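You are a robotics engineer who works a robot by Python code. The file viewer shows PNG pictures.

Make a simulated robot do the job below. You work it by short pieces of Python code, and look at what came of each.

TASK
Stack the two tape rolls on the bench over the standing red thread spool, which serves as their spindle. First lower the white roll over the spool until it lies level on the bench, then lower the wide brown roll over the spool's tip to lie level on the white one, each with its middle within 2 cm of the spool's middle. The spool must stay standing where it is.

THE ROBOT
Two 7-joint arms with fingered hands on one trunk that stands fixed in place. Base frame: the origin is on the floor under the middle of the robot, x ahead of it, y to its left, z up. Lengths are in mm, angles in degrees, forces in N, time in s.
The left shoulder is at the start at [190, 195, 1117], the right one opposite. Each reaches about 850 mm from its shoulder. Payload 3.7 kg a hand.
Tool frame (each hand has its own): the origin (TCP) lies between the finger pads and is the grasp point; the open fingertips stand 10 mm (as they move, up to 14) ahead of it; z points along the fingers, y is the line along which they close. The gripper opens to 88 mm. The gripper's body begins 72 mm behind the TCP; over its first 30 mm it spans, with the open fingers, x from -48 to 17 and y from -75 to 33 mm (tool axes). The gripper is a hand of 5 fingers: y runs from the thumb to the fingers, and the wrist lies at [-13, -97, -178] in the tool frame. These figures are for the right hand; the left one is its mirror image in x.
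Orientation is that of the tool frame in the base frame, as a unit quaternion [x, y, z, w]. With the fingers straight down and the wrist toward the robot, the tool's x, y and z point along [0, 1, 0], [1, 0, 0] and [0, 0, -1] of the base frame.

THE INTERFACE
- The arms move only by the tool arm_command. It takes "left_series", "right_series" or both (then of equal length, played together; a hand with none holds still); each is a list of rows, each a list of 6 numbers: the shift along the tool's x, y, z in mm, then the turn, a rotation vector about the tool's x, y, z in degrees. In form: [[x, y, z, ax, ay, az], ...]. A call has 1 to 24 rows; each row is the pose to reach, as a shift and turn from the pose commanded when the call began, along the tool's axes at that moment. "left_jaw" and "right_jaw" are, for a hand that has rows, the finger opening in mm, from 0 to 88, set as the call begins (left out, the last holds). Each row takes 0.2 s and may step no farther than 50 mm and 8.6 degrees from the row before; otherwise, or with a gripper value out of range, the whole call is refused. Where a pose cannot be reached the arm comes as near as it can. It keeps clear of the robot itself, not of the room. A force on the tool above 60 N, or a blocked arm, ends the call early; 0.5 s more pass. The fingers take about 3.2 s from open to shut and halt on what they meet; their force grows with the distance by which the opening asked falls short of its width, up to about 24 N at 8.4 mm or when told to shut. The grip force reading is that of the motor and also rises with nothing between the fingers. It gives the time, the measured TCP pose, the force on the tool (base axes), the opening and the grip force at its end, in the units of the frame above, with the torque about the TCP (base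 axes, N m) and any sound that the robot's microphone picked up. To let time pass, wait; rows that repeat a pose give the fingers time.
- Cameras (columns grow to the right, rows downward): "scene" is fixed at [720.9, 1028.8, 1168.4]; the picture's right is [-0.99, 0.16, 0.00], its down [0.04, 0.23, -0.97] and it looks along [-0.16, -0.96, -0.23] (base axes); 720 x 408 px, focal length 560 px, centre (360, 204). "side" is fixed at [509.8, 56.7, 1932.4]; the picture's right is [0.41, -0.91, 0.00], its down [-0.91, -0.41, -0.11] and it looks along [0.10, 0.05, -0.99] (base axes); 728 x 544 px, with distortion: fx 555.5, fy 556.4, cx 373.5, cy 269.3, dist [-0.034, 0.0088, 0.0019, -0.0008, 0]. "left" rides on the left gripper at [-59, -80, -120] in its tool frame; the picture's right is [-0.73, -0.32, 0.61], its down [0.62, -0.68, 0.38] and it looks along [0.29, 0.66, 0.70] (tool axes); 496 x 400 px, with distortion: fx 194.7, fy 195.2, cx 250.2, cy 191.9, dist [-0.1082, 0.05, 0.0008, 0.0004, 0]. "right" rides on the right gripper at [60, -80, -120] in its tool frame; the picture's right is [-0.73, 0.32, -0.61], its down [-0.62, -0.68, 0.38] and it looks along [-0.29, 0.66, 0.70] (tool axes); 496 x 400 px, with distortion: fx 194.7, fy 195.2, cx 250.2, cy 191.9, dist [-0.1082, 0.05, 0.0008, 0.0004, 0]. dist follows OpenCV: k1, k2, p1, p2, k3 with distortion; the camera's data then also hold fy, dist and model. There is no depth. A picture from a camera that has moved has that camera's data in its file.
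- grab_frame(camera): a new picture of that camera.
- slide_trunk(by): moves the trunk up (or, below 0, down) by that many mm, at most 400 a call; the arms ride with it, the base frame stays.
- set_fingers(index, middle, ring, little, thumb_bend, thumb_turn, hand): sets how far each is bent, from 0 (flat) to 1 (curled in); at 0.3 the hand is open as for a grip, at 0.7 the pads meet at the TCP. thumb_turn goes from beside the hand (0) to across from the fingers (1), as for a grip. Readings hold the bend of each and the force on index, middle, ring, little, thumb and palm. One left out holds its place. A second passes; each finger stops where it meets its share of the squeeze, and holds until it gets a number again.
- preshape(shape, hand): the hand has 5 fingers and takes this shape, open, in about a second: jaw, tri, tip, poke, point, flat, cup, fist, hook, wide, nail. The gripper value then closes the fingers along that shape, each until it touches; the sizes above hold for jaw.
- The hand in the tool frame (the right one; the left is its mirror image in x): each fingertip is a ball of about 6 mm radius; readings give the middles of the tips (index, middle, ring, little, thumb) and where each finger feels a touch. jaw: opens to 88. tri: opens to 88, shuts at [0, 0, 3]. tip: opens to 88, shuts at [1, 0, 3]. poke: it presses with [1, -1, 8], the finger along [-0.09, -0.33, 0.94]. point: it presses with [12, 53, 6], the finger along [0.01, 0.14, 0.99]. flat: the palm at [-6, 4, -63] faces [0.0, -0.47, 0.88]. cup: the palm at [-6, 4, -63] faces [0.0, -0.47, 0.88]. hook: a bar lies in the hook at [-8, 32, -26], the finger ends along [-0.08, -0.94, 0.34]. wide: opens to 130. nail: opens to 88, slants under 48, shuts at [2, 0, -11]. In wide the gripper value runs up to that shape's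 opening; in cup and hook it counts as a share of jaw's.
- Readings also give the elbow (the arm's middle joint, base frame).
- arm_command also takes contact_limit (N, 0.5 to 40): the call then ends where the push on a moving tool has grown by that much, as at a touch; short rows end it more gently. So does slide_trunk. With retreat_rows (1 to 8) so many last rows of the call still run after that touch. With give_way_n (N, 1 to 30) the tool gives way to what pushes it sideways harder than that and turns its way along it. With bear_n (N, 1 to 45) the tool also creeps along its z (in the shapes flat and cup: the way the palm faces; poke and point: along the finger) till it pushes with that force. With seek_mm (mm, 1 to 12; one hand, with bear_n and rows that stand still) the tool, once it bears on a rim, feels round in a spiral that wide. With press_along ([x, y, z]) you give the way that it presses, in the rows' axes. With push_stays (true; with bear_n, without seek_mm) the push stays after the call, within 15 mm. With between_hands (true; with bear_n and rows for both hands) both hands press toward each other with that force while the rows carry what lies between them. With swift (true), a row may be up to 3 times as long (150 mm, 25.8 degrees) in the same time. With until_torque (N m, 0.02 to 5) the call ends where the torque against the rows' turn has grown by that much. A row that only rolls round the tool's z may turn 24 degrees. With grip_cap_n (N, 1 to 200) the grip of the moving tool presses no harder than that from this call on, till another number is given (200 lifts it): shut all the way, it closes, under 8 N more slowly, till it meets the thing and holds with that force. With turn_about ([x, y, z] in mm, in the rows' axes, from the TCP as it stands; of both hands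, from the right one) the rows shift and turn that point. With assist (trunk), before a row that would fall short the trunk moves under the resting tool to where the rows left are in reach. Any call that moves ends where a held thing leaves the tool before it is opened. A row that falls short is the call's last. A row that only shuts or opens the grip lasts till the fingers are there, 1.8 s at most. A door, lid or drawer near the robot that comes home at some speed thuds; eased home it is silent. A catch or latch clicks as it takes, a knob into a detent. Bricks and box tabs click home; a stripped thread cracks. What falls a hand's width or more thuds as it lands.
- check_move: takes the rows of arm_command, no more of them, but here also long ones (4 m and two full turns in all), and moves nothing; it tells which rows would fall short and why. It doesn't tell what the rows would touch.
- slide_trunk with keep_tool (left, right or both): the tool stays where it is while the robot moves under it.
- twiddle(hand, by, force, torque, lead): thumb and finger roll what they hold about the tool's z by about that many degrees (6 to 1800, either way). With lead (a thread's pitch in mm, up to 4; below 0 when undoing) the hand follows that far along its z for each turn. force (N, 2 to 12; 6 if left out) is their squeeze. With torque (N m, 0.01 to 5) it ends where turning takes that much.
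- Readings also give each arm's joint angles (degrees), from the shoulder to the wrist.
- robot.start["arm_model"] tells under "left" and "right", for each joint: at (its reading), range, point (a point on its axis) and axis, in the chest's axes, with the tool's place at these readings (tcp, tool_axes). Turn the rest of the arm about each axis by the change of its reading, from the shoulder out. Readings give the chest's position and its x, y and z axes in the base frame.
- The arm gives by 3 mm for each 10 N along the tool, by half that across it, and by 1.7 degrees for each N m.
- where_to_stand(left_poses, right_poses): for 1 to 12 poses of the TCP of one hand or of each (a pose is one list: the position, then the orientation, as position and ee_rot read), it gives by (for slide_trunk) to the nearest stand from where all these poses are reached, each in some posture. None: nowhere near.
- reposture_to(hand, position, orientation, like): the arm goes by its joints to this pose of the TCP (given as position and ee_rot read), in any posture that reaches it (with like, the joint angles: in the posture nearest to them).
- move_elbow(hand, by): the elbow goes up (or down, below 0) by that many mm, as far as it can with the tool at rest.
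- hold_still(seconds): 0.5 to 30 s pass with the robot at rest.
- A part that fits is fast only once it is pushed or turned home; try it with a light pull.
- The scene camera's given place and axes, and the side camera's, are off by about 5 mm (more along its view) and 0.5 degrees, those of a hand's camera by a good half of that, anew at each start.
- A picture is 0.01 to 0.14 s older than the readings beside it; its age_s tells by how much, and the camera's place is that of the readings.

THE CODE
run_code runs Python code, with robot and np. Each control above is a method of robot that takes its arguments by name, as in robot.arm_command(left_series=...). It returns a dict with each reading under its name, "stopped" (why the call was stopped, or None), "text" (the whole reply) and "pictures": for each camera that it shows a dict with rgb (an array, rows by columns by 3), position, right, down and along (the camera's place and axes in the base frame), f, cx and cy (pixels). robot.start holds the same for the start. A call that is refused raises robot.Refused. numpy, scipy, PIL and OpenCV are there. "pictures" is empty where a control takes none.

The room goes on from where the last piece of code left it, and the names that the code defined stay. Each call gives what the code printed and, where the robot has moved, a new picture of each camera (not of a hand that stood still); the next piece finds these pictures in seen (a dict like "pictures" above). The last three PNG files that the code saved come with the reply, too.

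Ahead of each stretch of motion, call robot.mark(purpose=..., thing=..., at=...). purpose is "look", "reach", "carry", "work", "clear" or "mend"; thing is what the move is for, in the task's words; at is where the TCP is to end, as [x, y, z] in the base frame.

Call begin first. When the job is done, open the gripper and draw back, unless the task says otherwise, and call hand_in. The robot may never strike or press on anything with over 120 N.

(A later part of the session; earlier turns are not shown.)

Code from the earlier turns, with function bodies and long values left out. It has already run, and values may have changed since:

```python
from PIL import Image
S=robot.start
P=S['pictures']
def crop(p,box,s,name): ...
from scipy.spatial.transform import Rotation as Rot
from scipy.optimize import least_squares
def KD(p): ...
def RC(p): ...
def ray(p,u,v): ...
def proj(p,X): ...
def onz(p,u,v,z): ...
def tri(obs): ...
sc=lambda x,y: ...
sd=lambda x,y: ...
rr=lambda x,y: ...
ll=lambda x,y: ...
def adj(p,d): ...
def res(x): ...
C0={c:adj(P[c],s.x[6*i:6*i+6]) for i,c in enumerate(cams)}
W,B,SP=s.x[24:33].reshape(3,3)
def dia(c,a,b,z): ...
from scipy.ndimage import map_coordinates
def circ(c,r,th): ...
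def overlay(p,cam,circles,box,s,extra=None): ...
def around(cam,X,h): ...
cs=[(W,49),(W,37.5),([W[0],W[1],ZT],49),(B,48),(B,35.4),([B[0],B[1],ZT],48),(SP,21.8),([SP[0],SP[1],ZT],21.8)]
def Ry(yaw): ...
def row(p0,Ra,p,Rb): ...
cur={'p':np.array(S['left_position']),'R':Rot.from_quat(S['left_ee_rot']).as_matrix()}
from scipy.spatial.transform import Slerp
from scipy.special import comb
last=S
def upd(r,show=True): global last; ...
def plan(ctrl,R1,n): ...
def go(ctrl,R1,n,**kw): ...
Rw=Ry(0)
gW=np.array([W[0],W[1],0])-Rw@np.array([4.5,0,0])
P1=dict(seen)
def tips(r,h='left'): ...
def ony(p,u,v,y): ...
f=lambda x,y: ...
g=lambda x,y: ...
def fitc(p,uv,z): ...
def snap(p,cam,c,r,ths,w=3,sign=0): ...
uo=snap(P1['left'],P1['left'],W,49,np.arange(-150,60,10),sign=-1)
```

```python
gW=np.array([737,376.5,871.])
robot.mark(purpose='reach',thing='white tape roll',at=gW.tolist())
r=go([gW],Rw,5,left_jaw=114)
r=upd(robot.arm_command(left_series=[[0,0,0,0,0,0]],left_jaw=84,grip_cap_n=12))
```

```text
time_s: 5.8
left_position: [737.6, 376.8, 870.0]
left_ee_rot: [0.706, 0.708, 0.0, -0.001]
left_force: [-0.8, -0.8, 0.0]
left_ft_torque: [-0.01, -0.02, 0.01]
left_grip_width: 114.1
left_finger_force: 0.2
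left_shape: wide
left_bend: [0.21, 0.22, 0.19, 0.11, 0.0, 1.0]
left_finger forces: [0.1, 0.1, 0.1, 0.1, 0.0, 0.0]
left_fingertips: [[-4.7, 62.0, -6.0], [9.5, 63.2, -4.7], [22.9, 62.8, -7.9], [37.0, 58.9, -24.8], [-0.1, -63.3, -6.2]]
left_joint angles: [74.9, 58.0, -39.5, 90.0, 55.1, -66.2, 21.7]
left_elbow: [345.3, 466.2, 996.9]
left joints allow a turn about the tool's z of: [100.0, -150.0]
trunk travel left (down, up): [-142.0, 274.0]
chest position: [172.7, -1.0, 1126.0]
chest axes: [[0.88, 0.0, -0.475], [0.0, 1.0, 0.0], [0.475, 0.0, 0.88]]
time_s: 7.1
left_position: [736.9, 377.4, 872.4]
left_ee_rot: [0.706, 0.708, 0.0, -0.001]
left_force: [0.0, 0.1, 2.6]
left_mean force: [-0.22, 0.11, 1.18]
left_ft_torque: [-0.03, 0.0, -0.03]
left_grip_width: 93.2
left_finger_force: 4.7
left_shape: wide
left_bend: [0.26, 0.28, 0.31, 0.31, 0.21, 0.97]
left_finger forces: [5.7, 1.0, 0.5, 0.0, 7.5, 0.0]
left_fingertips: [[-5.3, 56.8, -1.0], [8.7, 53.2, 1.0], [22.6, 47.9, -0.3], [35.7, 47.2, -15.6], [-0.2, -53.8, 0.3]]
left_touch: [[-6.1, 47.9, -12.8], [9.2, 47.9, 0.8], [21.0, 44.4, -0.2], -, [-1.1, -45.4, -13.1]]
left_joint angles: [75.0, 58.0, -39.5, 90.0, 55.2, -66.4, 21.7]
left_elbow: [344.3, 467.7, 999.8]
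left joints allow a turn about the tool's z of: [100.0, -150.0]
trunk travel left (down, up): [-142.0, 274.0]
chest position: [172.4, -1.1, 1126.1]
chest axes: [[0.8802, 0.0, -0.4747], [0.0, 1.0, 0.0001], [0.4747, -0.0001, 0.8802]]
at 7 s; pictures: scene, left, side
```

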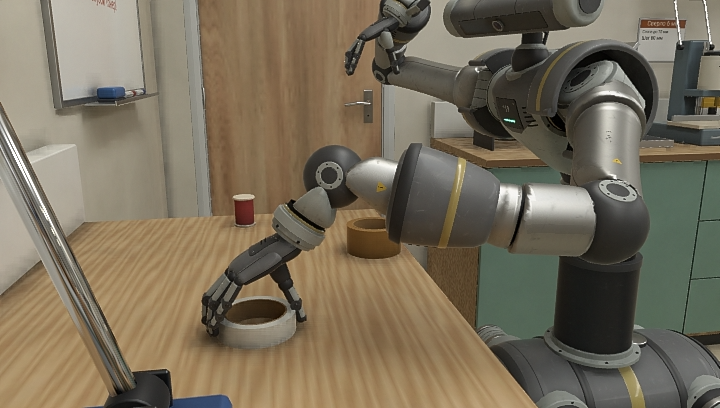

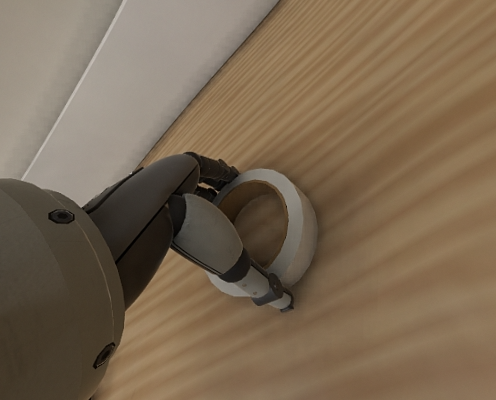

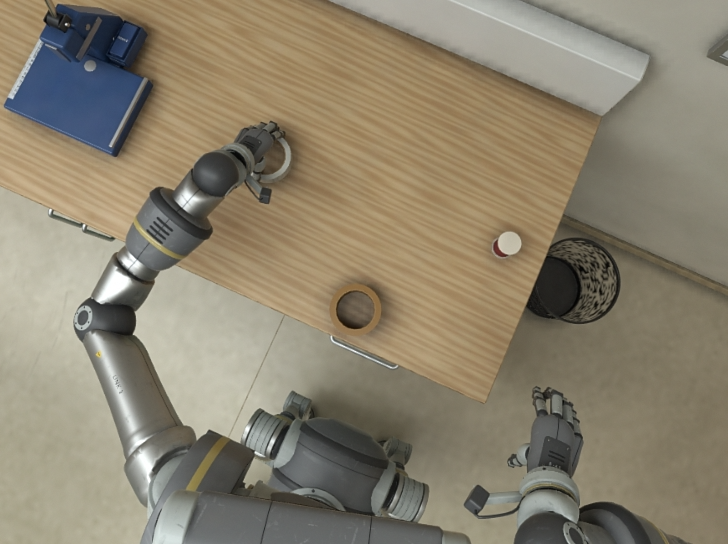

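```python
P2=dict(seen); r2=last
W2=np.array([737,381,882.])
cw=[(W2,49),(W2,37.5),(W2-[0,0,24.5],49)]
Image.fromarray(overlay(P2['scene'],C0['scene'],cs[:3],(180,220,340,360),6,tips(last))).save('a.png')
Image.fromarray(overlay(P2['left'],P2['left'],cw,(170,135,350,330),5,tips(last))).save('b.png')
uo2=snap(P2['left'],P2['left'],W2,49,np.arange(-150,-15,10),sign=-1)
for z in (877,880,883,886): print(z,fitc(P2['left'],uo2,z),fitc(P1['left'],uo,z))
```

```text
877 (array([743.51, 385.18,  52.45]), np.float64(0.6170415260626712)) (array([739.28, 383.02,  50.74]), np.float64(0.4859255336635542))
880 (array([741.27, 383.42,  51.09]), np.float64(0.6010559939622837)) (array([737.62, 381.69,  49.72]), np.float64(0.4761483604222363))
883 (array([739.03, 381.66,  49.73]), np.float64(0.5850704630911565)) (array([735.97, 380.36,  48.7 ]), np.float64(0.46637119484889666))
886 (array([736.79, 379.91,  48.37]), np.float64(0.5690849301853262)) (array([734.31, 379.03,  47.68]), np.float64(0.45659402088895007))
at 7 s; pictures: a.png, b.png
```

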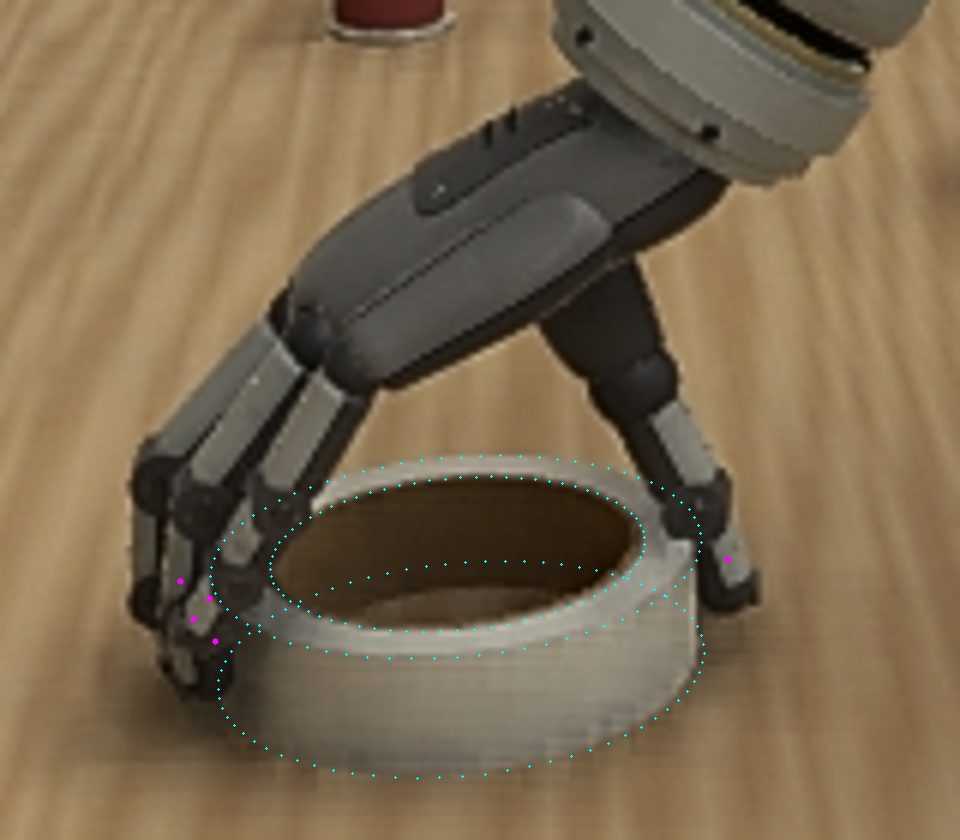

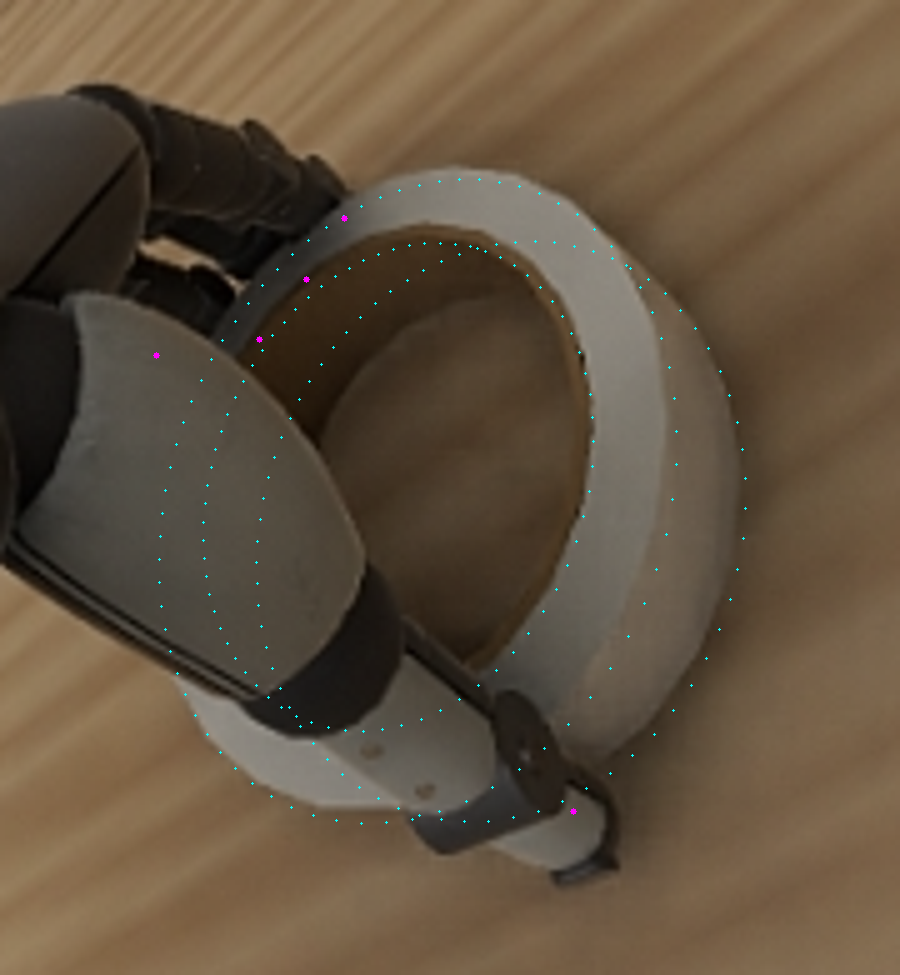

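```python
def toolcam(p,r,h='left'):
    R=Rot.from_quat(r[h+'_ee_rot']).as_matrix(); q=dict(p)
    q['position']=R.T@(np.array(p['position'])-r[h+'_position'])
    for k in('right','down','along'): q[k]=R.T@p[k]
    return q
def onx(p,u,v,x):
    o,d=ray(p,u,v); return o+d*(x-o[0])/d[0]
cS=dict(C0['scene']); cS['position']=cS['position']+[0,0,5]
tS=toolcam(cS,r2); tL=toolcam(P2['left'],r2)
f=lambda x,y:(180+x/6-.5,220+y/6-.5)
for n,xy,x in [('l mcp',(350,370),42),('l pip',(280,505),42),('l dip',(238,585),42),('l tip',(198,630),36),('r mcp',(315,340),28),('r pip',(203,505),29),('r tip',(205,670),23),('m pip',(163,480),15),('m dip',(155,600),15),
  ('t tip',(724,588),0),('t ip',(695,510),5),('t mcp',(636,388),0),('thenar in',(541,322),-2),('thenar in2',(565,358),-2),('thenar in3',(588,380),-2),('mcp in',(597,412),0),('palm',(385,390),40),('palm',(541,320),40)]:
    print(n,onx(tS,*f(*xy),x))
for n,xy,x in [('i mcp',(110,110),-10),('i pip',(255,160),-10),('i dip',(320,190),-10),('i prox in',(150,190),-5),('i prox in',(215,205),-5)]:
    print(n,onx(tL,*g(*xy),x))
im=np.array(Image.fromarray(P2['left']['rgb']).crop((150,135,270,235)).resize((1080,900),Image.BICUBIC))
Image.fromarray((255*(im/255.)**.5).astype(np.uint8)).save('a.png')
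im=np.array(Image.fromarray(P['scene']['rgb']).crop((335,5,425,85)).resize((1080,960),Image.BICUBIC))
Image.fromarray((255*(im/255.)**.6).astype(np.uint8)).save('b.png')
```

```text
l mcp [ 42.    18.35 -67.5 ]
l pip [ 42.    32.59 -41.33]
l dip [ 42.    41.2  -25.68]
l tip [ 36.    49.71 -14.29]
r mcp [ 28.    25.36 -68.7 ]
r pip [ 29.    47.98 -36.89]
r tip [23.   50.25  0.32]
m pip [ 15.    56.67 -36.78]
m dip [ 15.    59.75 -11.62]
t tip [  0.   -52.93   1.64]
t ip [  5.   -47.14 -18.39]
t mcp [  0.   -36.13 -43.82]
thenar in [ -2.   -17.54 -58.55]
thenar in2 [ -2.   -22.07 -50.5 ]
thenar in3 [ -2.   -26.54 -45.43]
mcp in [  0.   -28.08 -39.15]
palm [ 40.   12.2 -62.3]
palm [ 40.   -17.39 -74.44]
i mcp [-10.    30.39 -65.18]
i pip [-10.    44.12 -34.07]
i dip [-10.    49.5  -16.12]
i prox in [ -5.    26.17 -55.01]
i prox in [ -5.    32.62 -41.27]
at 7 s; pictures: a.png, b.png
```

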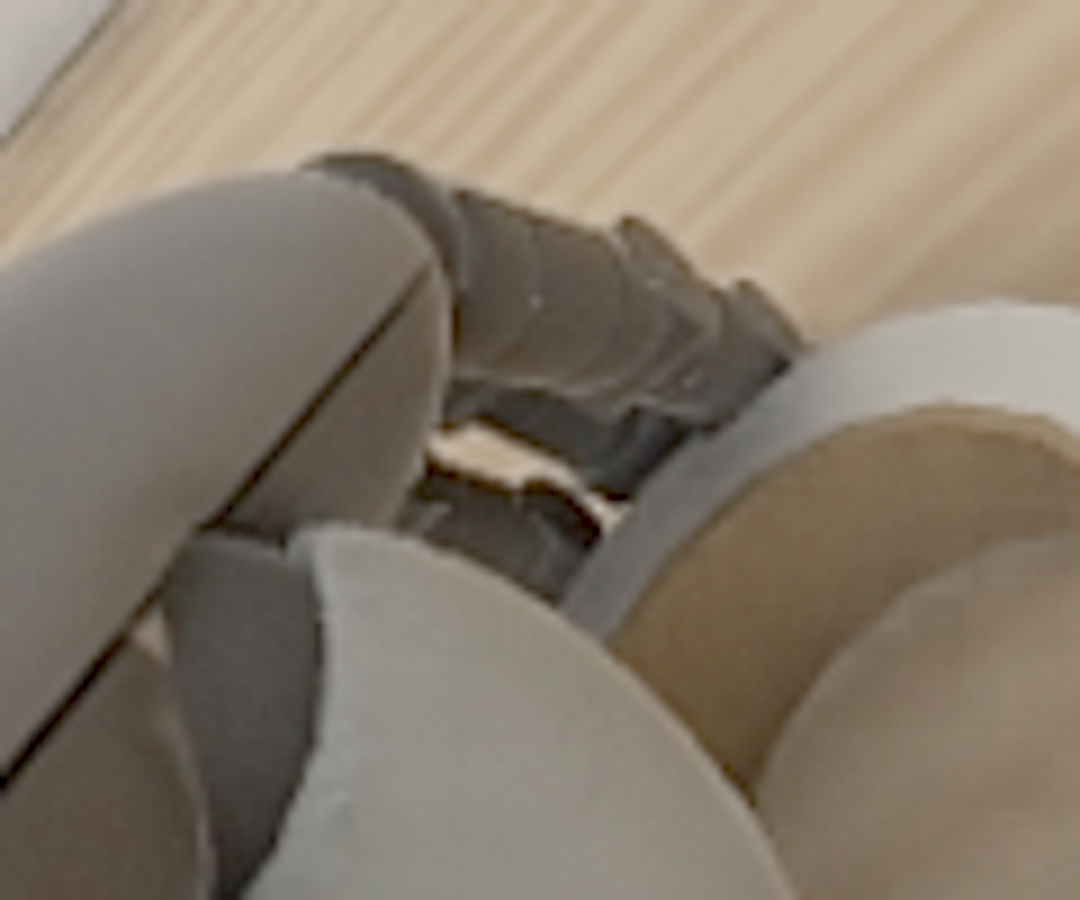

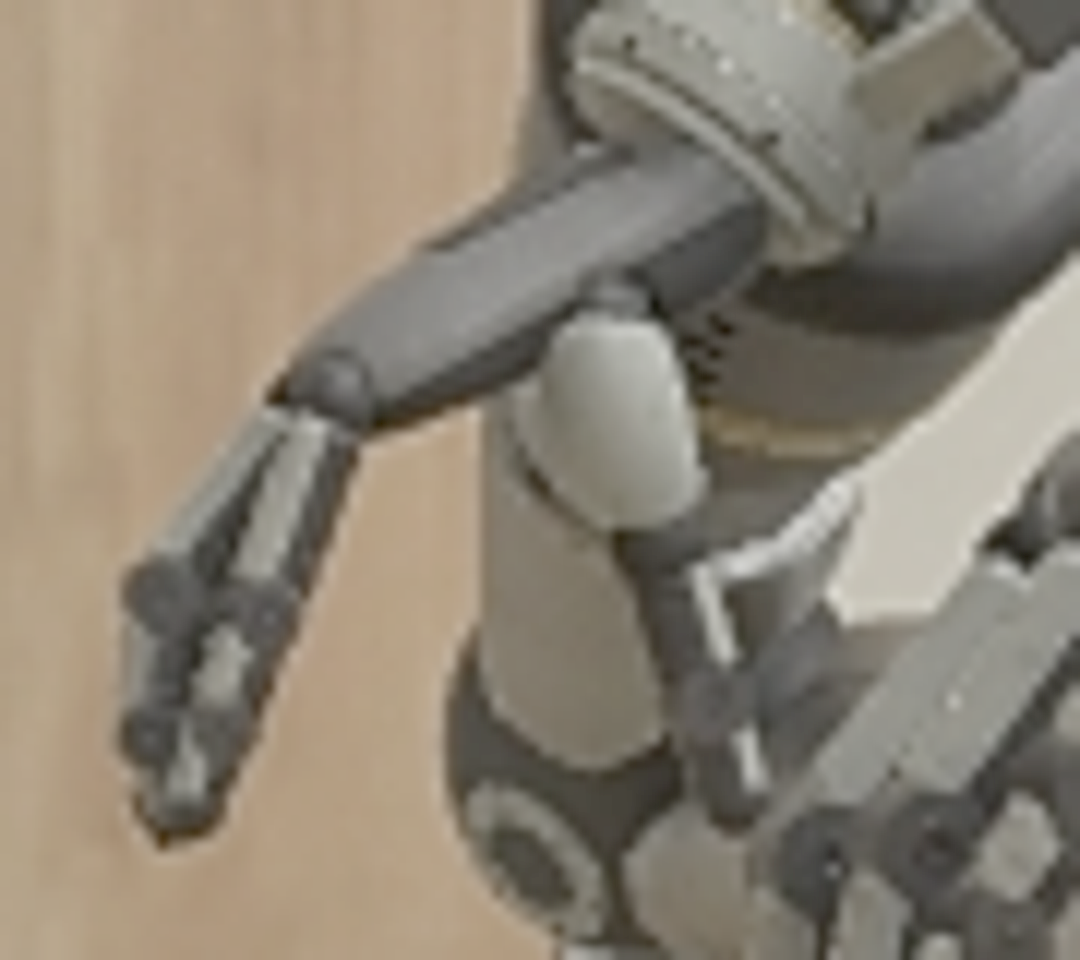

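```python
Rs=Ry(-30)
pS=np.array([SP[0],SP[1],0])-Rs@np.array([7,3.5,0])
robot.mark(purpose='carry',thing='white tape roll',at=[float(pS[0]),float(pS[1]),873.0])
r=go([cur['p']+[0,0,25],cur['p']+[0,-8,45]],Rw,5)
```

```text
time_s: 8.5
left_position: [737.8, 369.8, 916.9]
left_ee_rot: [0.71, 0.704, 0.001, 0.0]
left_force: [0.1, -0.7, -0.3]
left_ft_torque: [-0.03, 0.02, 0.01]
left_grip_width: 93.7
left_finger_force: 11.8
left_shape: wide
left_bend: [0.28, 0.29, 0.32, 0.31, 0.36, 0.97]
left_finger forces: [8.0, 3.1, 1.3, 0.1, 13.1, 0.0]
left_fingertips: [[-4.6, 54.3, -1.6], [8.8, 52.1, 1.7], [23.3, 49.0, 1.3], [35.7, 47.2, -15.6], [0.2, -51.6, 1.5]]
left_touch: [[-5.7, 47.9, -13.3], [8.4, 47.8, 2.3], [21.3, 43.7, 1.0], -, [-1.1, -45.1, -12.1]]
left_joint angles: [79.4, 57.9, -38.2, 91.8, 56.8, -72.4, 21.5]
left_elbow: [356.7, 468.2, 1015.7]
left joints allow a turn about the tool's z of: [100.0, -150.0]
trunk travel left (down, up): [-142.0, 274.0]
chest position: [172.8, -1.0, 1126.0]
chest axes: [[0.8799, 0.0, -0.4752], [0.0, 1.0, 0.0], [0.4752, 0.0, 0.8799]]
at 9 s; pictures: scene, left, side
```

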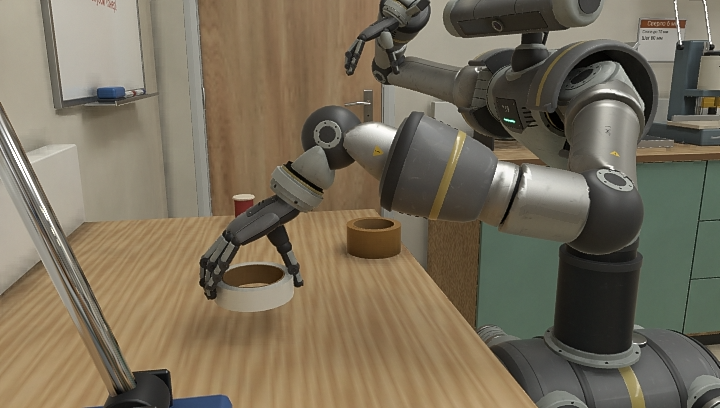

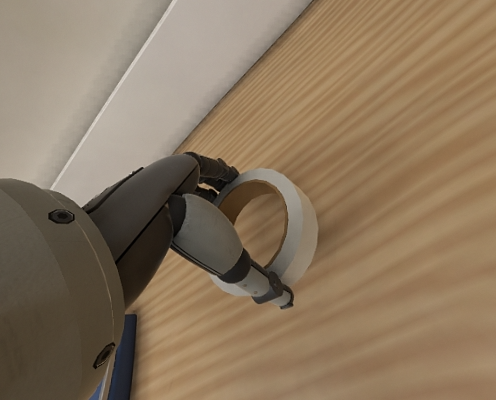

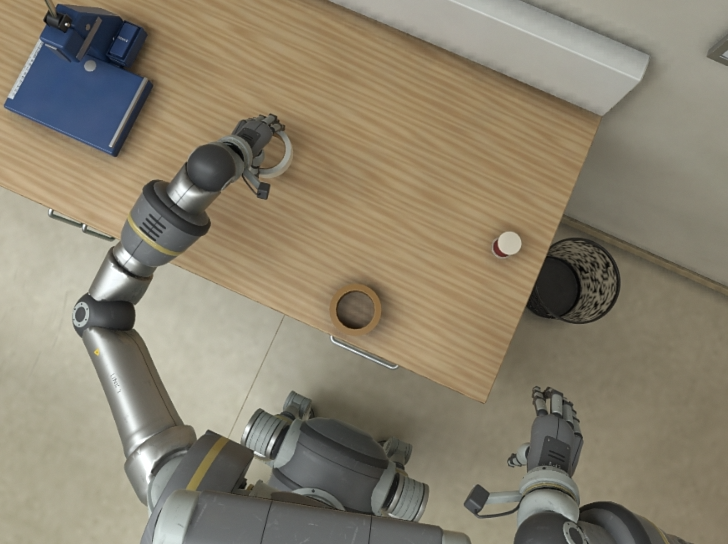

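```python
r=go([[740,330,990],[pS[0],pS[1]+60,995],[pS[0],pS[1],952]],Rs,19)
P3=None
```

```text
time_s: 10.1
left_position: [741.3, 290.5, 957.3]
left_ee_rot: [0.741, 0.671, 0.0, 0.005]
left_force: [0.0, 0.0, 0.9]
left_ft_torque: [-0.04, -0.01, 0.01]
left_grip_width: 82.0
left_finger_force: 0.2
left_shape: wide
left_bend: [0.31, 0.32, 0.32, 0.31, 0.33, 0.98]
left_finger forces: [0.0, 0.1, 0.0, 0.0, 0.0, 0.1]
left_fingertips: [[-5.2, 48.5, 2.7], [9.1, 47.3, 3.3], [23.0, 47.8, -0.2], [35.7, 47.2, -15.6], [1.6, -47.9, 1.8]]
left_joint angles: [86.6, 51.7, -41.0, 96.6, 56.1, -79.9, 25.2]
left_elbow: [392.9, 445.3, 1020.0]
left joints allow a turn about the tool's z of: [110.0, -160.0]
trunk travel left (down, up): [-141.0, 274.0]
chest position: [172.9, -0.8, 1125.8]
chest axes: [[0.8796, -0.0002, -0.4757], [0.0001, 1.0, -0.0002], [0.4757, 0.0002, 0.8796]]
stopped in row 6 (left hand): the held thing left the tool; the commanded pose is now the measured one
at 10 s; pictures: scene, left, side
```

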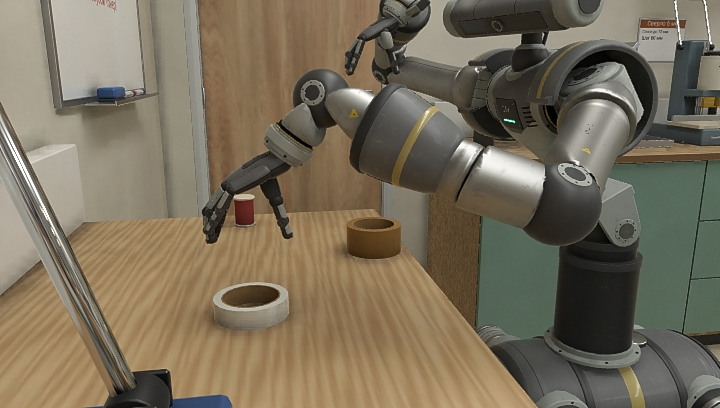

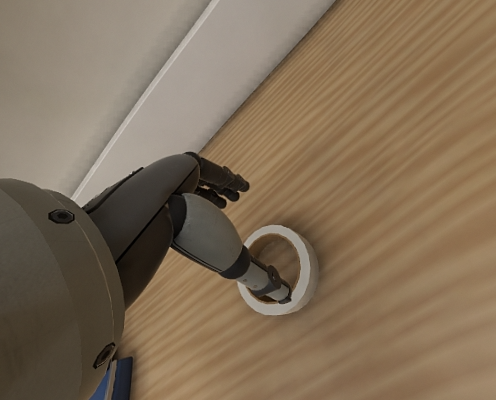

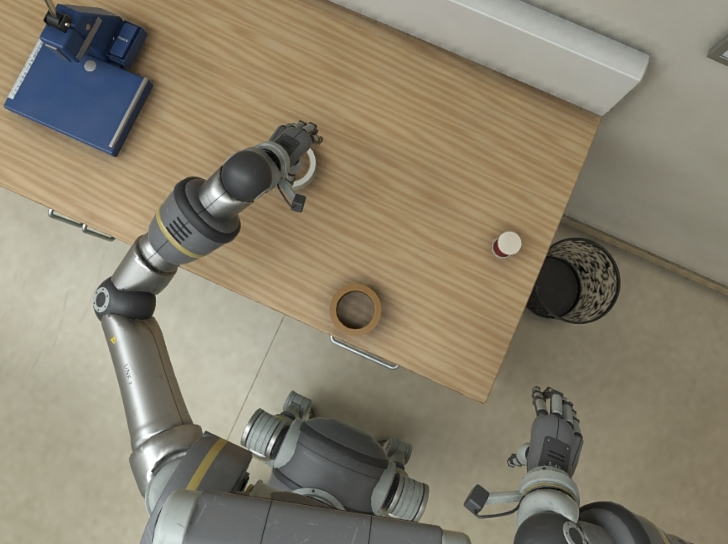

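```python
import os
P3=dict(seen); r3=last
print(os.listdir('.'))
print(r3['pictures'].keys())
W3=onz(C0['scene'],251,294,W[2]); print(W3)
for i in range(2):
    u=snap(P3['scene'],C0['scene'],W3,48.3,np.arange(0,360,10),sign=-1); q=fitc(C0['scene'],u,W[2]); W3=np.r_[q[0][:2],W[2]]; print('scene',q)
u=snap(P['scene'],C0['scene'],W,48.3,np.arange(0,360,10),sign=-1); print('scene start',fitc(C0['scene'],u,W[2]))
u=snap(P['side'],C0['side'],W,48.3,np.arange(0,360,10),sign=-1); print('side start',fitc(C0['side'],u,W[2]))
u3=snap(P3['left'],P3['left'],W3+[0,0,3],48.3,np.r_[np.arange(-180,40,10),np.arange(110,180,10)],sign=-1)
for z in (880,883,886): print(z,fitc(P3['left'],u3,z))
Image.fromarray(overlay(P3['left'],P3['left'],[(W3+[0,0,3],48.3)],(170,135,350,330),5,tips(last))).save('b.png')
Image.fromarray(overlay(P3['scene'],cS,[(W3+[0,0,5],48.3)],(180,140,330,340),6,tips(last))).save('a.png')
```

```text
['now.json', '.link', '.new', 'a.png', '.mark', 'c.png', '.shown', 'printed.txt', 'pics', 'b.png']
dict_keys([])
[744.59 324.66 879.73]
scene (array([744.71, 329.19,  48.15]), np.float64(3.2013920394560245))
scene (array([744.67, 329.17,  48.22]), np.float64(4.5413090284461575))
scene start (array([737.48, 379.63,  48.23]), np.float64(0.9183991926839781))
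side start (array([737.23, 380.88,  48.38]), np.float64(1.5379729288088342))
880 (array([746.03, 331.18,  49.1 ]), np.float64(3.5123605447149444))
883 (array([744.66, 329.8 ,  48.35]), np.float64(3.4591160695557193))
886 (array([743.29, 328.42,  47.61]), np.float64(3.4058715943176168))
at 10 s; pictures: b.png, a.png
```

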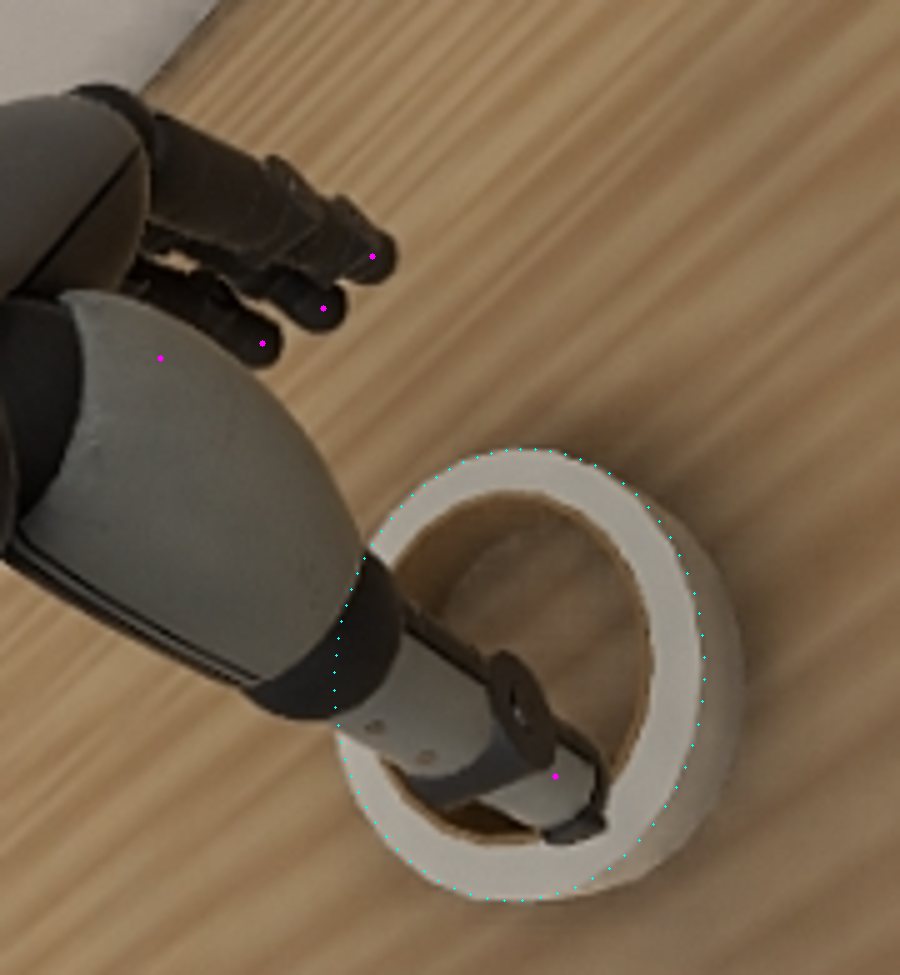

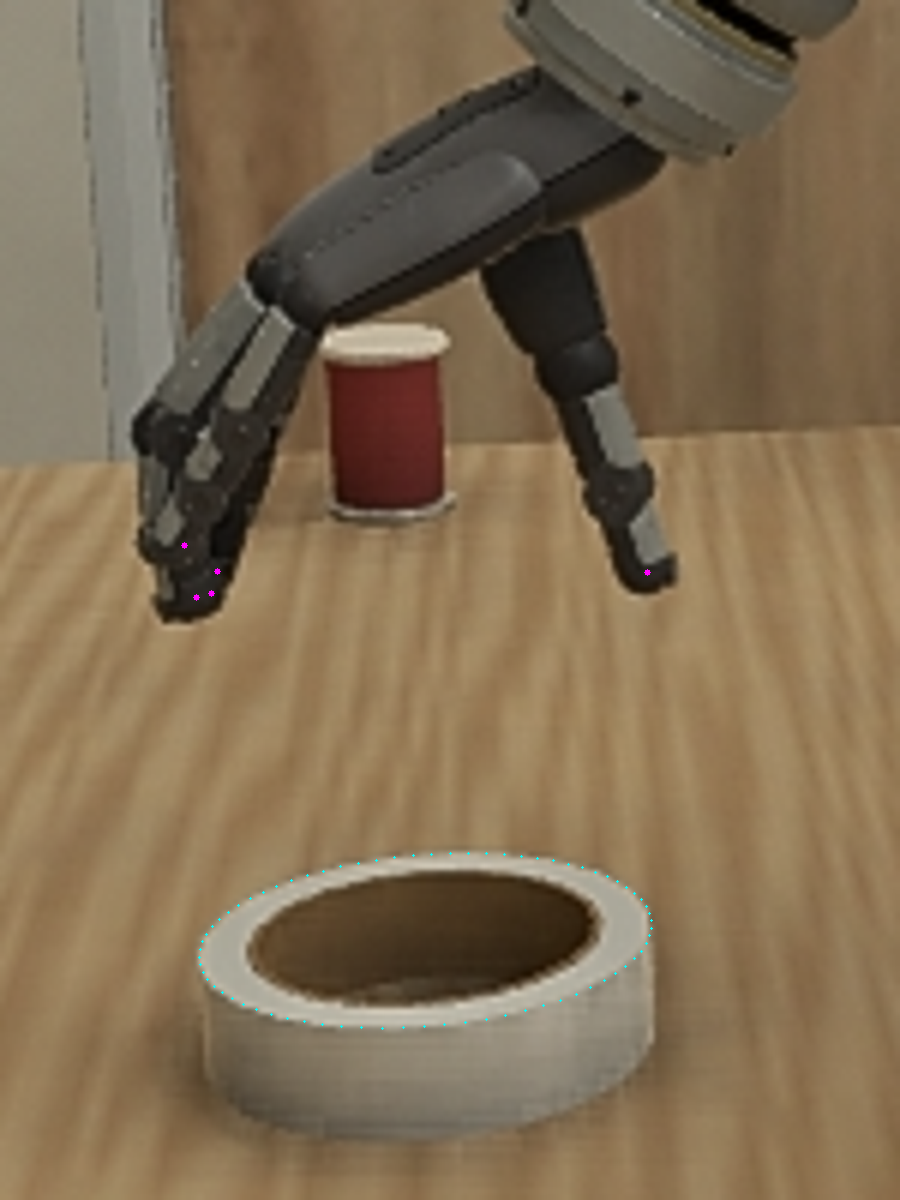

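```python
print(sorted(os.listdir('pics')))
```

```text
['000_left.json', '000_left.png', '000_right.json', '000_right.png', '000_scene.json', '000_scene.png', '000_side.json', '000_side.png', '001_left.json', '001_left.png', '001_right.json', '001_right.png', '001_scene.json', '001_scene.png', '001_side.json', '001_side.png', '004_left.json', '004_left.png', '004_right.json', '004_right.png', '004_scene.json', '004_scene.png', '004_side.json', '004_side.png', '007_left.json', '007_left.png', '007_right.json', '007_right.png', '007_scene.json', '007_scene.png', '007_side.json', '007_side.png', '010_left.json', '010_left.png', '010_right.json', '010_right.png', '010_scene.json', '010_scene.png', '010_side.json', '010_side.png', '012_left.json', '012_left.png', '012_right.json', '012_right.png', '012_scene.json', '012_scene.png', '012_side.json', '012_side.png', '014_left.json', '014_left.png', '014_right.json', '014_right.png', '014_scene.json', '014_scene.png', '014_side.json', '014_side.png']
at 10 s; pictures: none, as the robot has not moved
```

```python
def ld(n,box,s,gm=.7):
    im=Image.open('pics/'+n+'.png').convert('RGB').crop(box); im=np.array(im.resize((im.width*s,im.height*s),Image.BICUBIC))
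    return (255*(im/255.)**gm).astype(np.uint8)
Image.fromarray(np.hstack([ld(n,(175,140,330,325),5) for n in('010_left','012_left')])).save('a.png')
Image.fromarray(np.hstack([ld('010_scene',(190,240,320,360),6),ld('012_scene',(188,204,318,324),6)])).save('b.png')
```

```text
at 10 s; pictures: a.png, b.png
```

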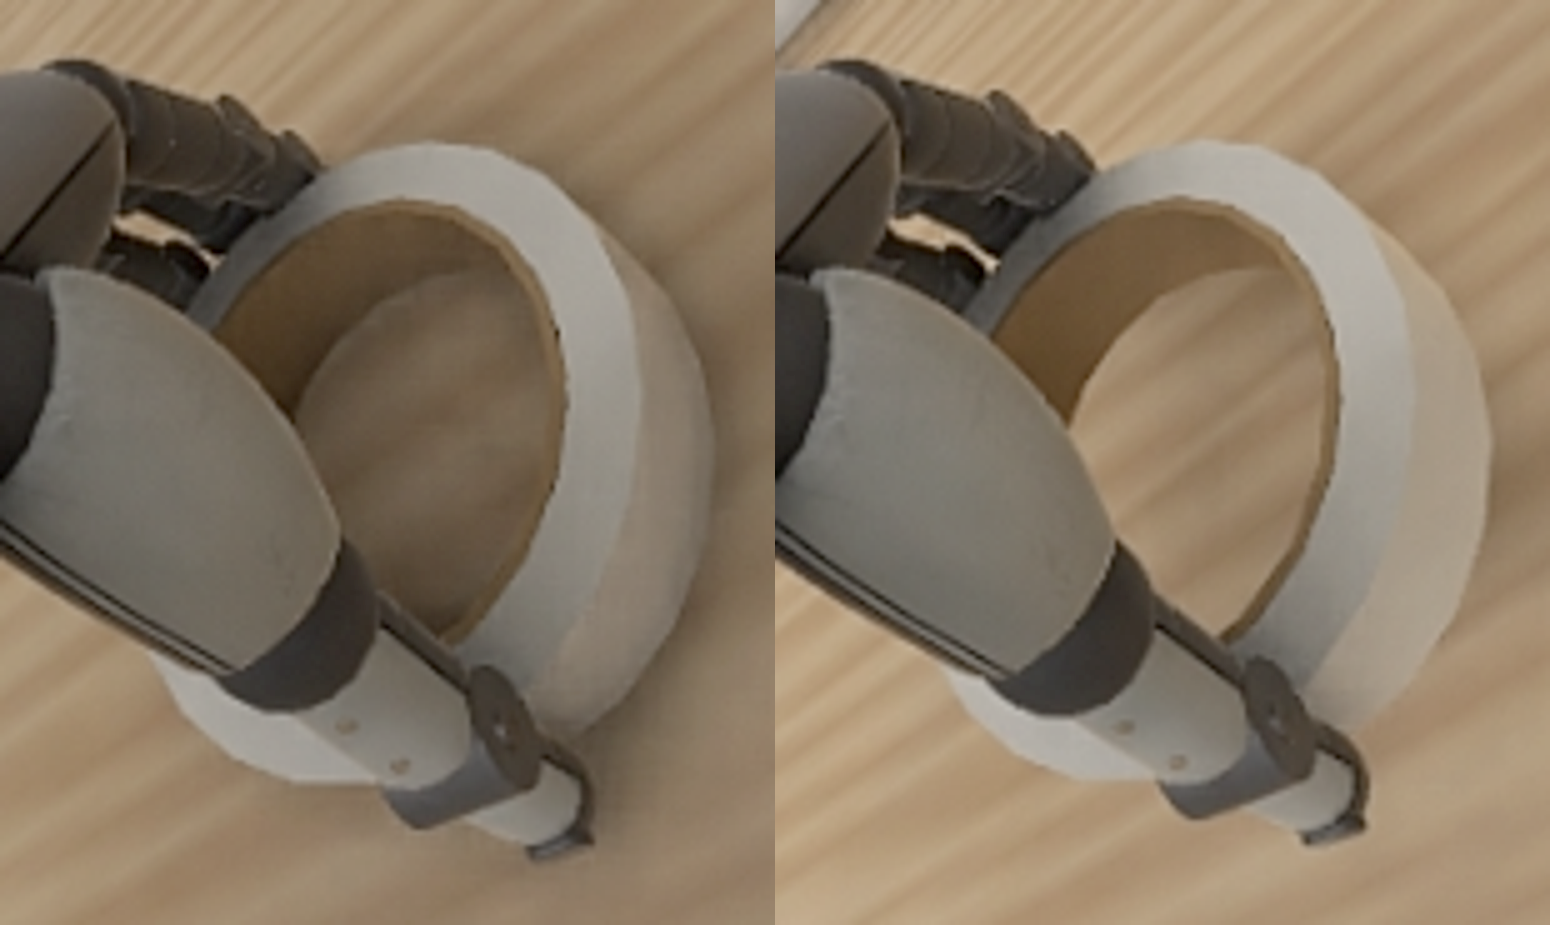

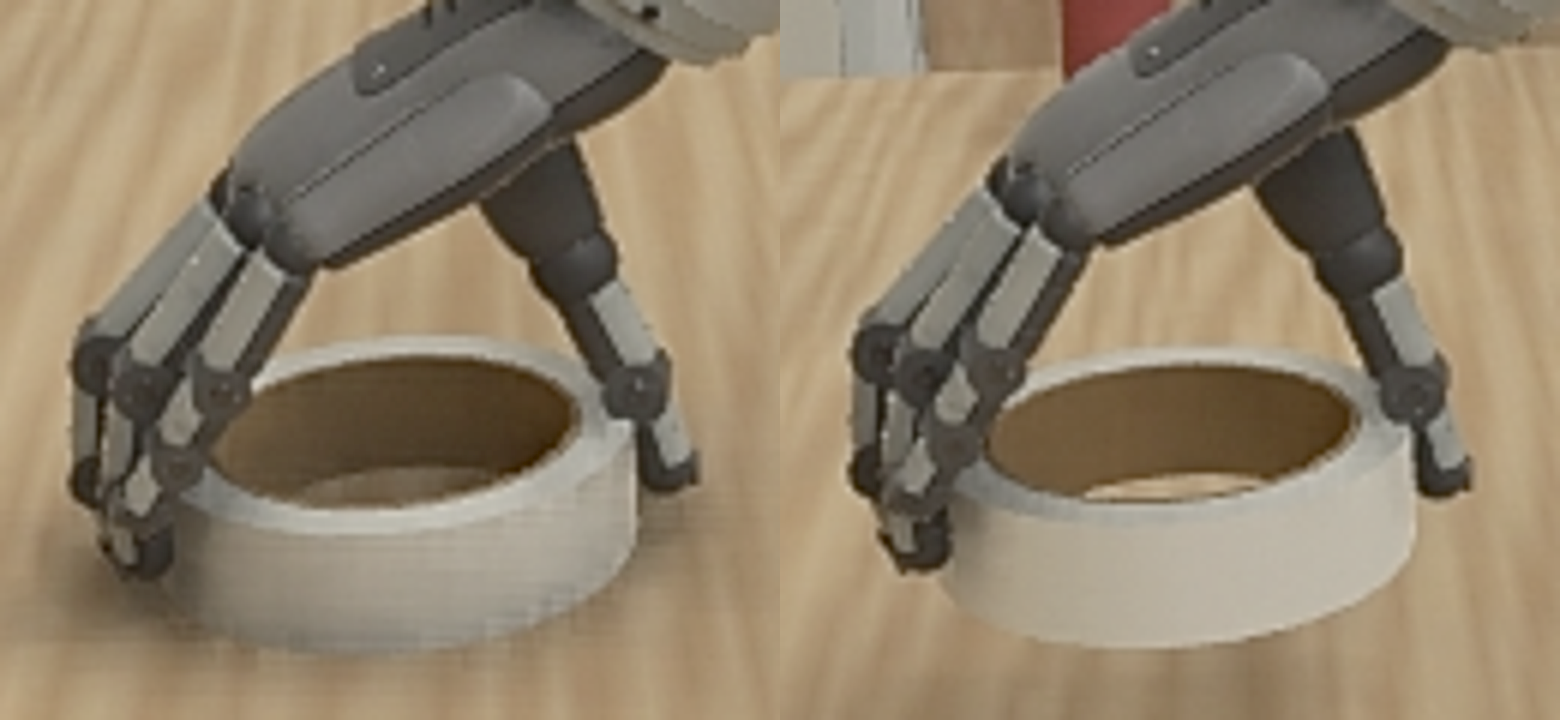

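```python
Rw=Ry(-8)
gW=np.array([744.5,329.3,873.])-Rw@np.array([3.5,0.5,0])
robot.mark(purpose='mend',thing='white tape roll',at=gW.tolist())
r=go([[gW[0],gW[1],945],[gW[0],gW[1],925],gW],Rw,11,left_jaw=116)
if r['stopped'] is None and max(r['left_finger forces'])<1:
    r=upd(robot.arm_command(left_series=[[0,0,0,0,0,0]],left_jaw=80,grip_cap_n=12))
```

```text
time_s: 12.6
left_position: [744.3, 326.8, 873.5]
left_ee_rot: [0.756, 0.655, 0.0, 0.0]
left_force: [0.4, -0.3, 0.6]
left_ft_torque: [-0.03, 0.02, 0.01]
left_grip_width: 115.1
left_finger_force: 0.1
left_shape: wide
left_bend: [0.2, 0.21, 0.18, 0.09, 0.0, 1.0]
left_finger forces: [0.0, 0.1, 0.1, 0.1, 0.0, 0.0]
left_fingertips: [[-5.1, 63.3, -6.1], [9.4, 63.6, -5.4], [22.7, 65.1, -9.3], [36.7, 58.9, -25.7], [0.9, -64.4, -6.6]]
left_joint angles: [76.9, 53.9, -40.7, 91.3, 56.3, -67.7, 17.2]
left_elbow: [360.9, 451.7, 995.1]
left joints allow a turn about the tool's z of: [100.0, -160.0]
trunk travel left (down, up): [-141.0, 274.0]
chest position: [172.8, -1.0, 1125.8]
chest axes: [[0.8797, 0.0, -0.4756], [0.0, 1.0, 0.0], [0.4756, 0.0, 0.8797]]
time_s: 14.1
left_position: [744.9, 325.5, 874.4]
left_ee_rot: [0.756, 0.655, -0.001, 0.0]
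left_force: [-0.6, -0.4, 2.2]
left_mean force: [-0.12, -0.08, 1.02]
left_ft_torque: [-0.02, -0.03, 0.01]
left_grip_width: 93.5
left_finger_force: 11.7
left_shape: wide
left_bend: [0.3, 0.3, 0.33, 0.35, 0.38, 0.97]
left_finger forces: [8.5, 3.2, 1.4, 0.1, 13.7, 0.0]
left_fingertips: [[-5.6, 50.3, 1.0], [9.5, 51.1, 1.5], [23.0, 47.1, 0.4], [36.3, 44.9, -15.1], [-0.4, -53.1, -0.3]]
left_touch: [[-7.0, 44.8, -10.1], [8.4, 45.7, 2.6], [21.6, 42.7, 0.2], -, [0.3, -48.2, -9.0]]
left_joint angles: [77.0, 54.0, -40.7, 91.3, 56.4, -67.8, 17.1]
left_elbow: [361.9, 454.0, 992.8]
left joints allow a turn about the tool's z of: [100.0, -160.0]
trunk travel left (down, up): [-141.0, 274.0]
chest position: [172.5, -1.1, 1125.9]
chest axes: [[0.8799, 0.0, -0.4752], [0.0, 1.0, 0.0001], [0.4752, -0.0001, 0.8799]]
at 14 s; pictures: scene, left, side
```

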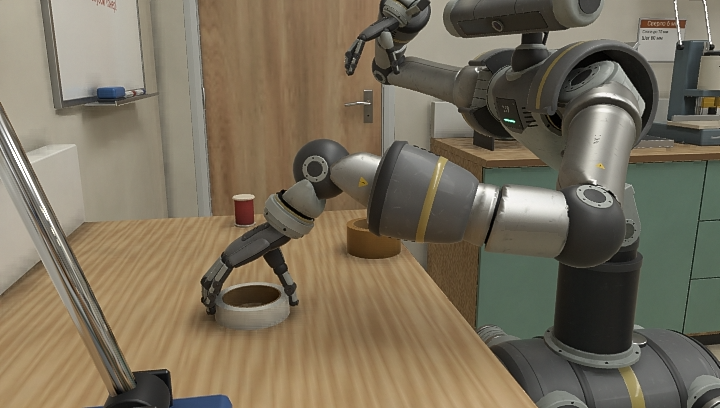

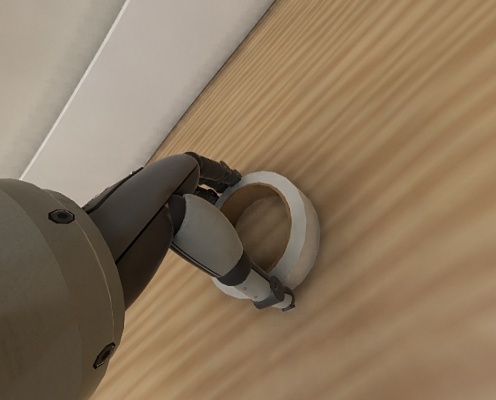

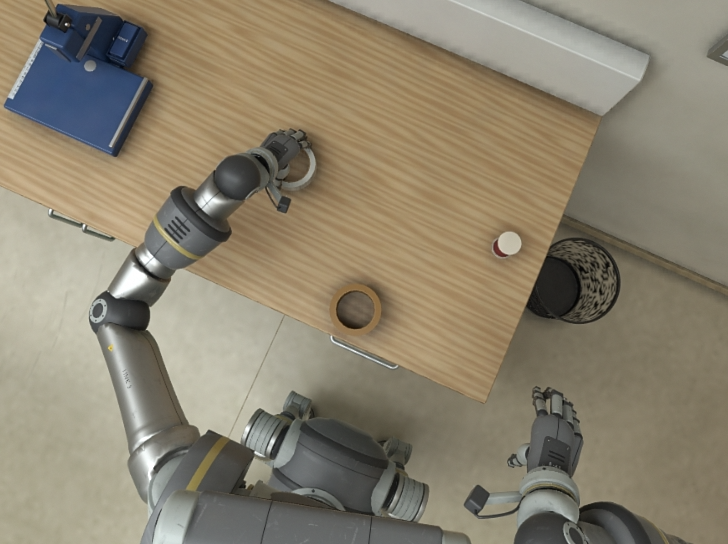

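```python
P4=dict(seen); r4=last
pS=np.array([SP[0],SP[1],0])-Rs@np.array([6,1.5,0])
ctrl=[cur['p']+[0,0,50],[750,200,900],[pS[0],pS[1]+120,985],[pS[0],pS[1]+15,972],[pS[0],pS[1],950]]
rows,ps=plan(ctrl,Rs,23)
print(np.c_[ps,np.linalg.norm(ps[:,:2]-SP[:2],axis=1)])
assert all(p[2]>=949 for p in ps if np.linalg.norm(p[:2]-SP[:2])<100)
robot.mark(purpose='carry',thing='white tape roll',at=[float(pS[0]),float(pS[1]),874.0])
r=upd(robot.arm_command(left_series=rows))
```

```text
[[ 744.9   325.4   876.57  440.57]
 [ 744.97  323.76  882.82  438.93]
 [ 745.26  317.1   891.05  432.26]
 [ 745.82  304.42  898.35  419.57]
 [ 746.6   287.11  904.49  402.24]
 [ 747.56  266.08  910.06  381.19]
 [ 748.67  241.96  915.49  357.04]
 [ 749.89  215.29  921.01  330.34]
 [ 751.19  186.61  926.69  301.64]
 [ 752.54  156.47  932.52  271.47]
 [ 753.9   125.44  938.39  240.41]
 [ 755.23   94.09  944.15  209.03]
 [ 756.49   62.97  949.57  177.89]
 [ 757.66   32.65  954.43  147.55]
 [ 758.7     3.69  958.47  118.58]
 [ 759.59  -23.39  961.45   91.49]
 [ 760.32  -48.07  963.15   66.83]
 [ 760.87  -69.84  963.41   45.11]
 [ 761.24  -88.18  962.13   26.89]
 [ 761.45 -102.59  959.37   12.86]
 [ 761.53 -112.52  955.51    4.82]
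 [ 761.55 -117.74  951.68    5.28]
 [ 761.55 -119.12  950.      6.18]]
time_s: 19.2
left_position: [761.9, -119.0, 948.6]
left_ee_rot: [0.865, 0.502, 0.001, 0.0]
left_force: [-0.4, -0.7, 0.3]
left_ft_torque: [0.01, -0.02, -0.03]
left_grip_width: 90.8
left_finger_force: 11.9
left_shape: wide
left_bend: [0.3, 0.31, 0.34, 0.35, 0.38, 0.97]
left_finger forces: [8.3, 3.0, 1.6, 0.0, 12.3, 0.1]
left_fingertips: [[-6.3, 50.5, 2.4], [9.3, 48.1, 3.5], [23.1, 45.6, 1.1], [36.3, 44.9, -15.1], [1.0, -54.5, -0.7]]
left_touch: [[-5.7, 43.9, -6.4], [8.3, 45.3, 3.6], [22.3, 42.7, 1.1], -, [0.1, -48.7, -9.4]]
left_joint angles: [100.0, 1.1, -58.1, 71.1, 43.0, -78.8, 27.7]
left_elbow: [511.2, 177.6, 1027.7]
left joints allow a turn about the tool's z of: [70.0, -80.0]
trunk travel left (down, up): [-141.0, 274.0]
chest position: [172.6, -0.9, 1126.2]
chest axes: [[0.8803, -0.0001, -0.4744], [0.0, 1.0, -0.0001], [0.4744, 0.0, 0.8803]]
at 19 s; pictures: scene, left, side
```

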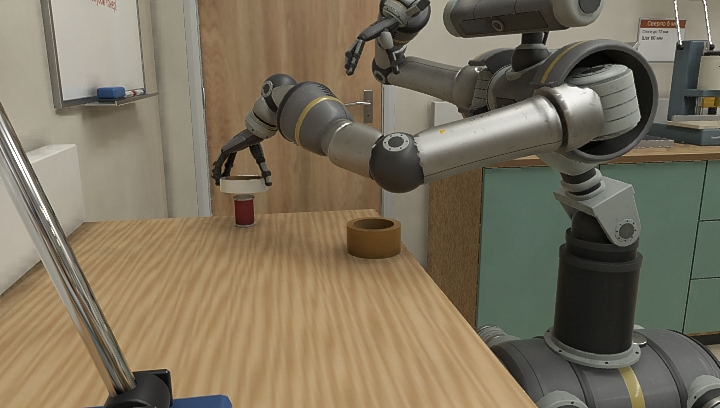

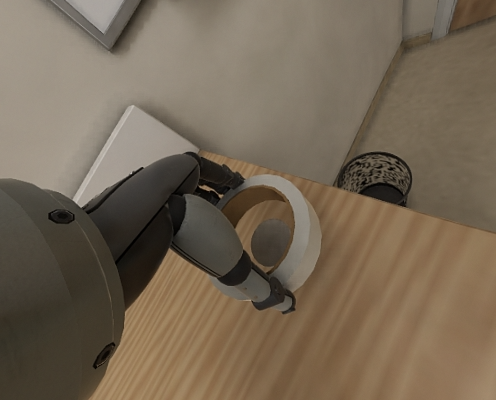

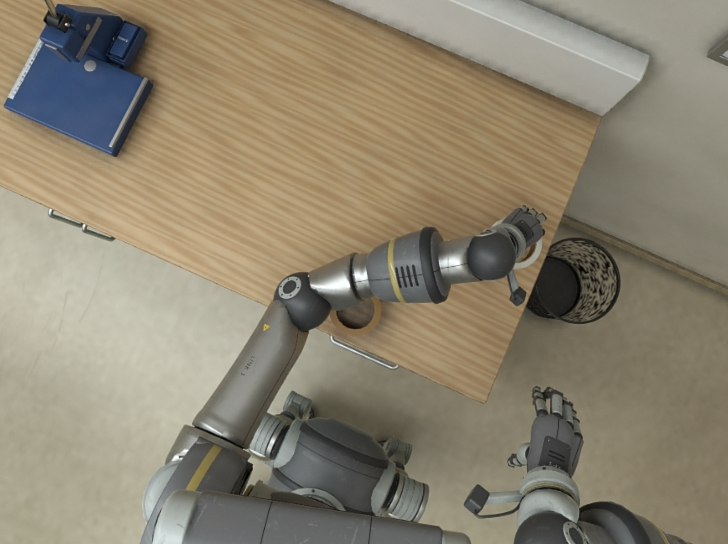

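```python
P5=dict(seen); r5=last
print(P5.keys())
tL=toolcam(P5['left'],r5)
SPr=SP+[0,0,4]
Image.fromarray(overlay(P5['left'],tL,[(np.array([2,-1,-9.]),48.3),(np.array([2,-1,15.]),36),(cur['R'].T@(SPr-cur['p']),21.5)],(190,155,340,320),6)).save('a.png')
Wc=cur['p']+cur['R']@[2,-1,-9]
Image.fromarray(overlay(P5['scene'],cS,[(Wc,48.3),(Wc-[0,0,24.5],48.3),(SP+[0,0,5],21.5)],(200,130,290,235),9,tips(r5))).save('b.png')
if 'right' in P5: Image.fromarray(overlay(P5['right'],C0['right'],[(Wc,48.3),(Wc-[0,0,24.5],48.3),(SP,21.5)],(160,70,260,180),9,tips(r5))).save('c.png')
```

```text
dict_keys(['scene', 'right', 'left', 'side'])
at 19 s; pictures: a.png, b.png, c.png
```

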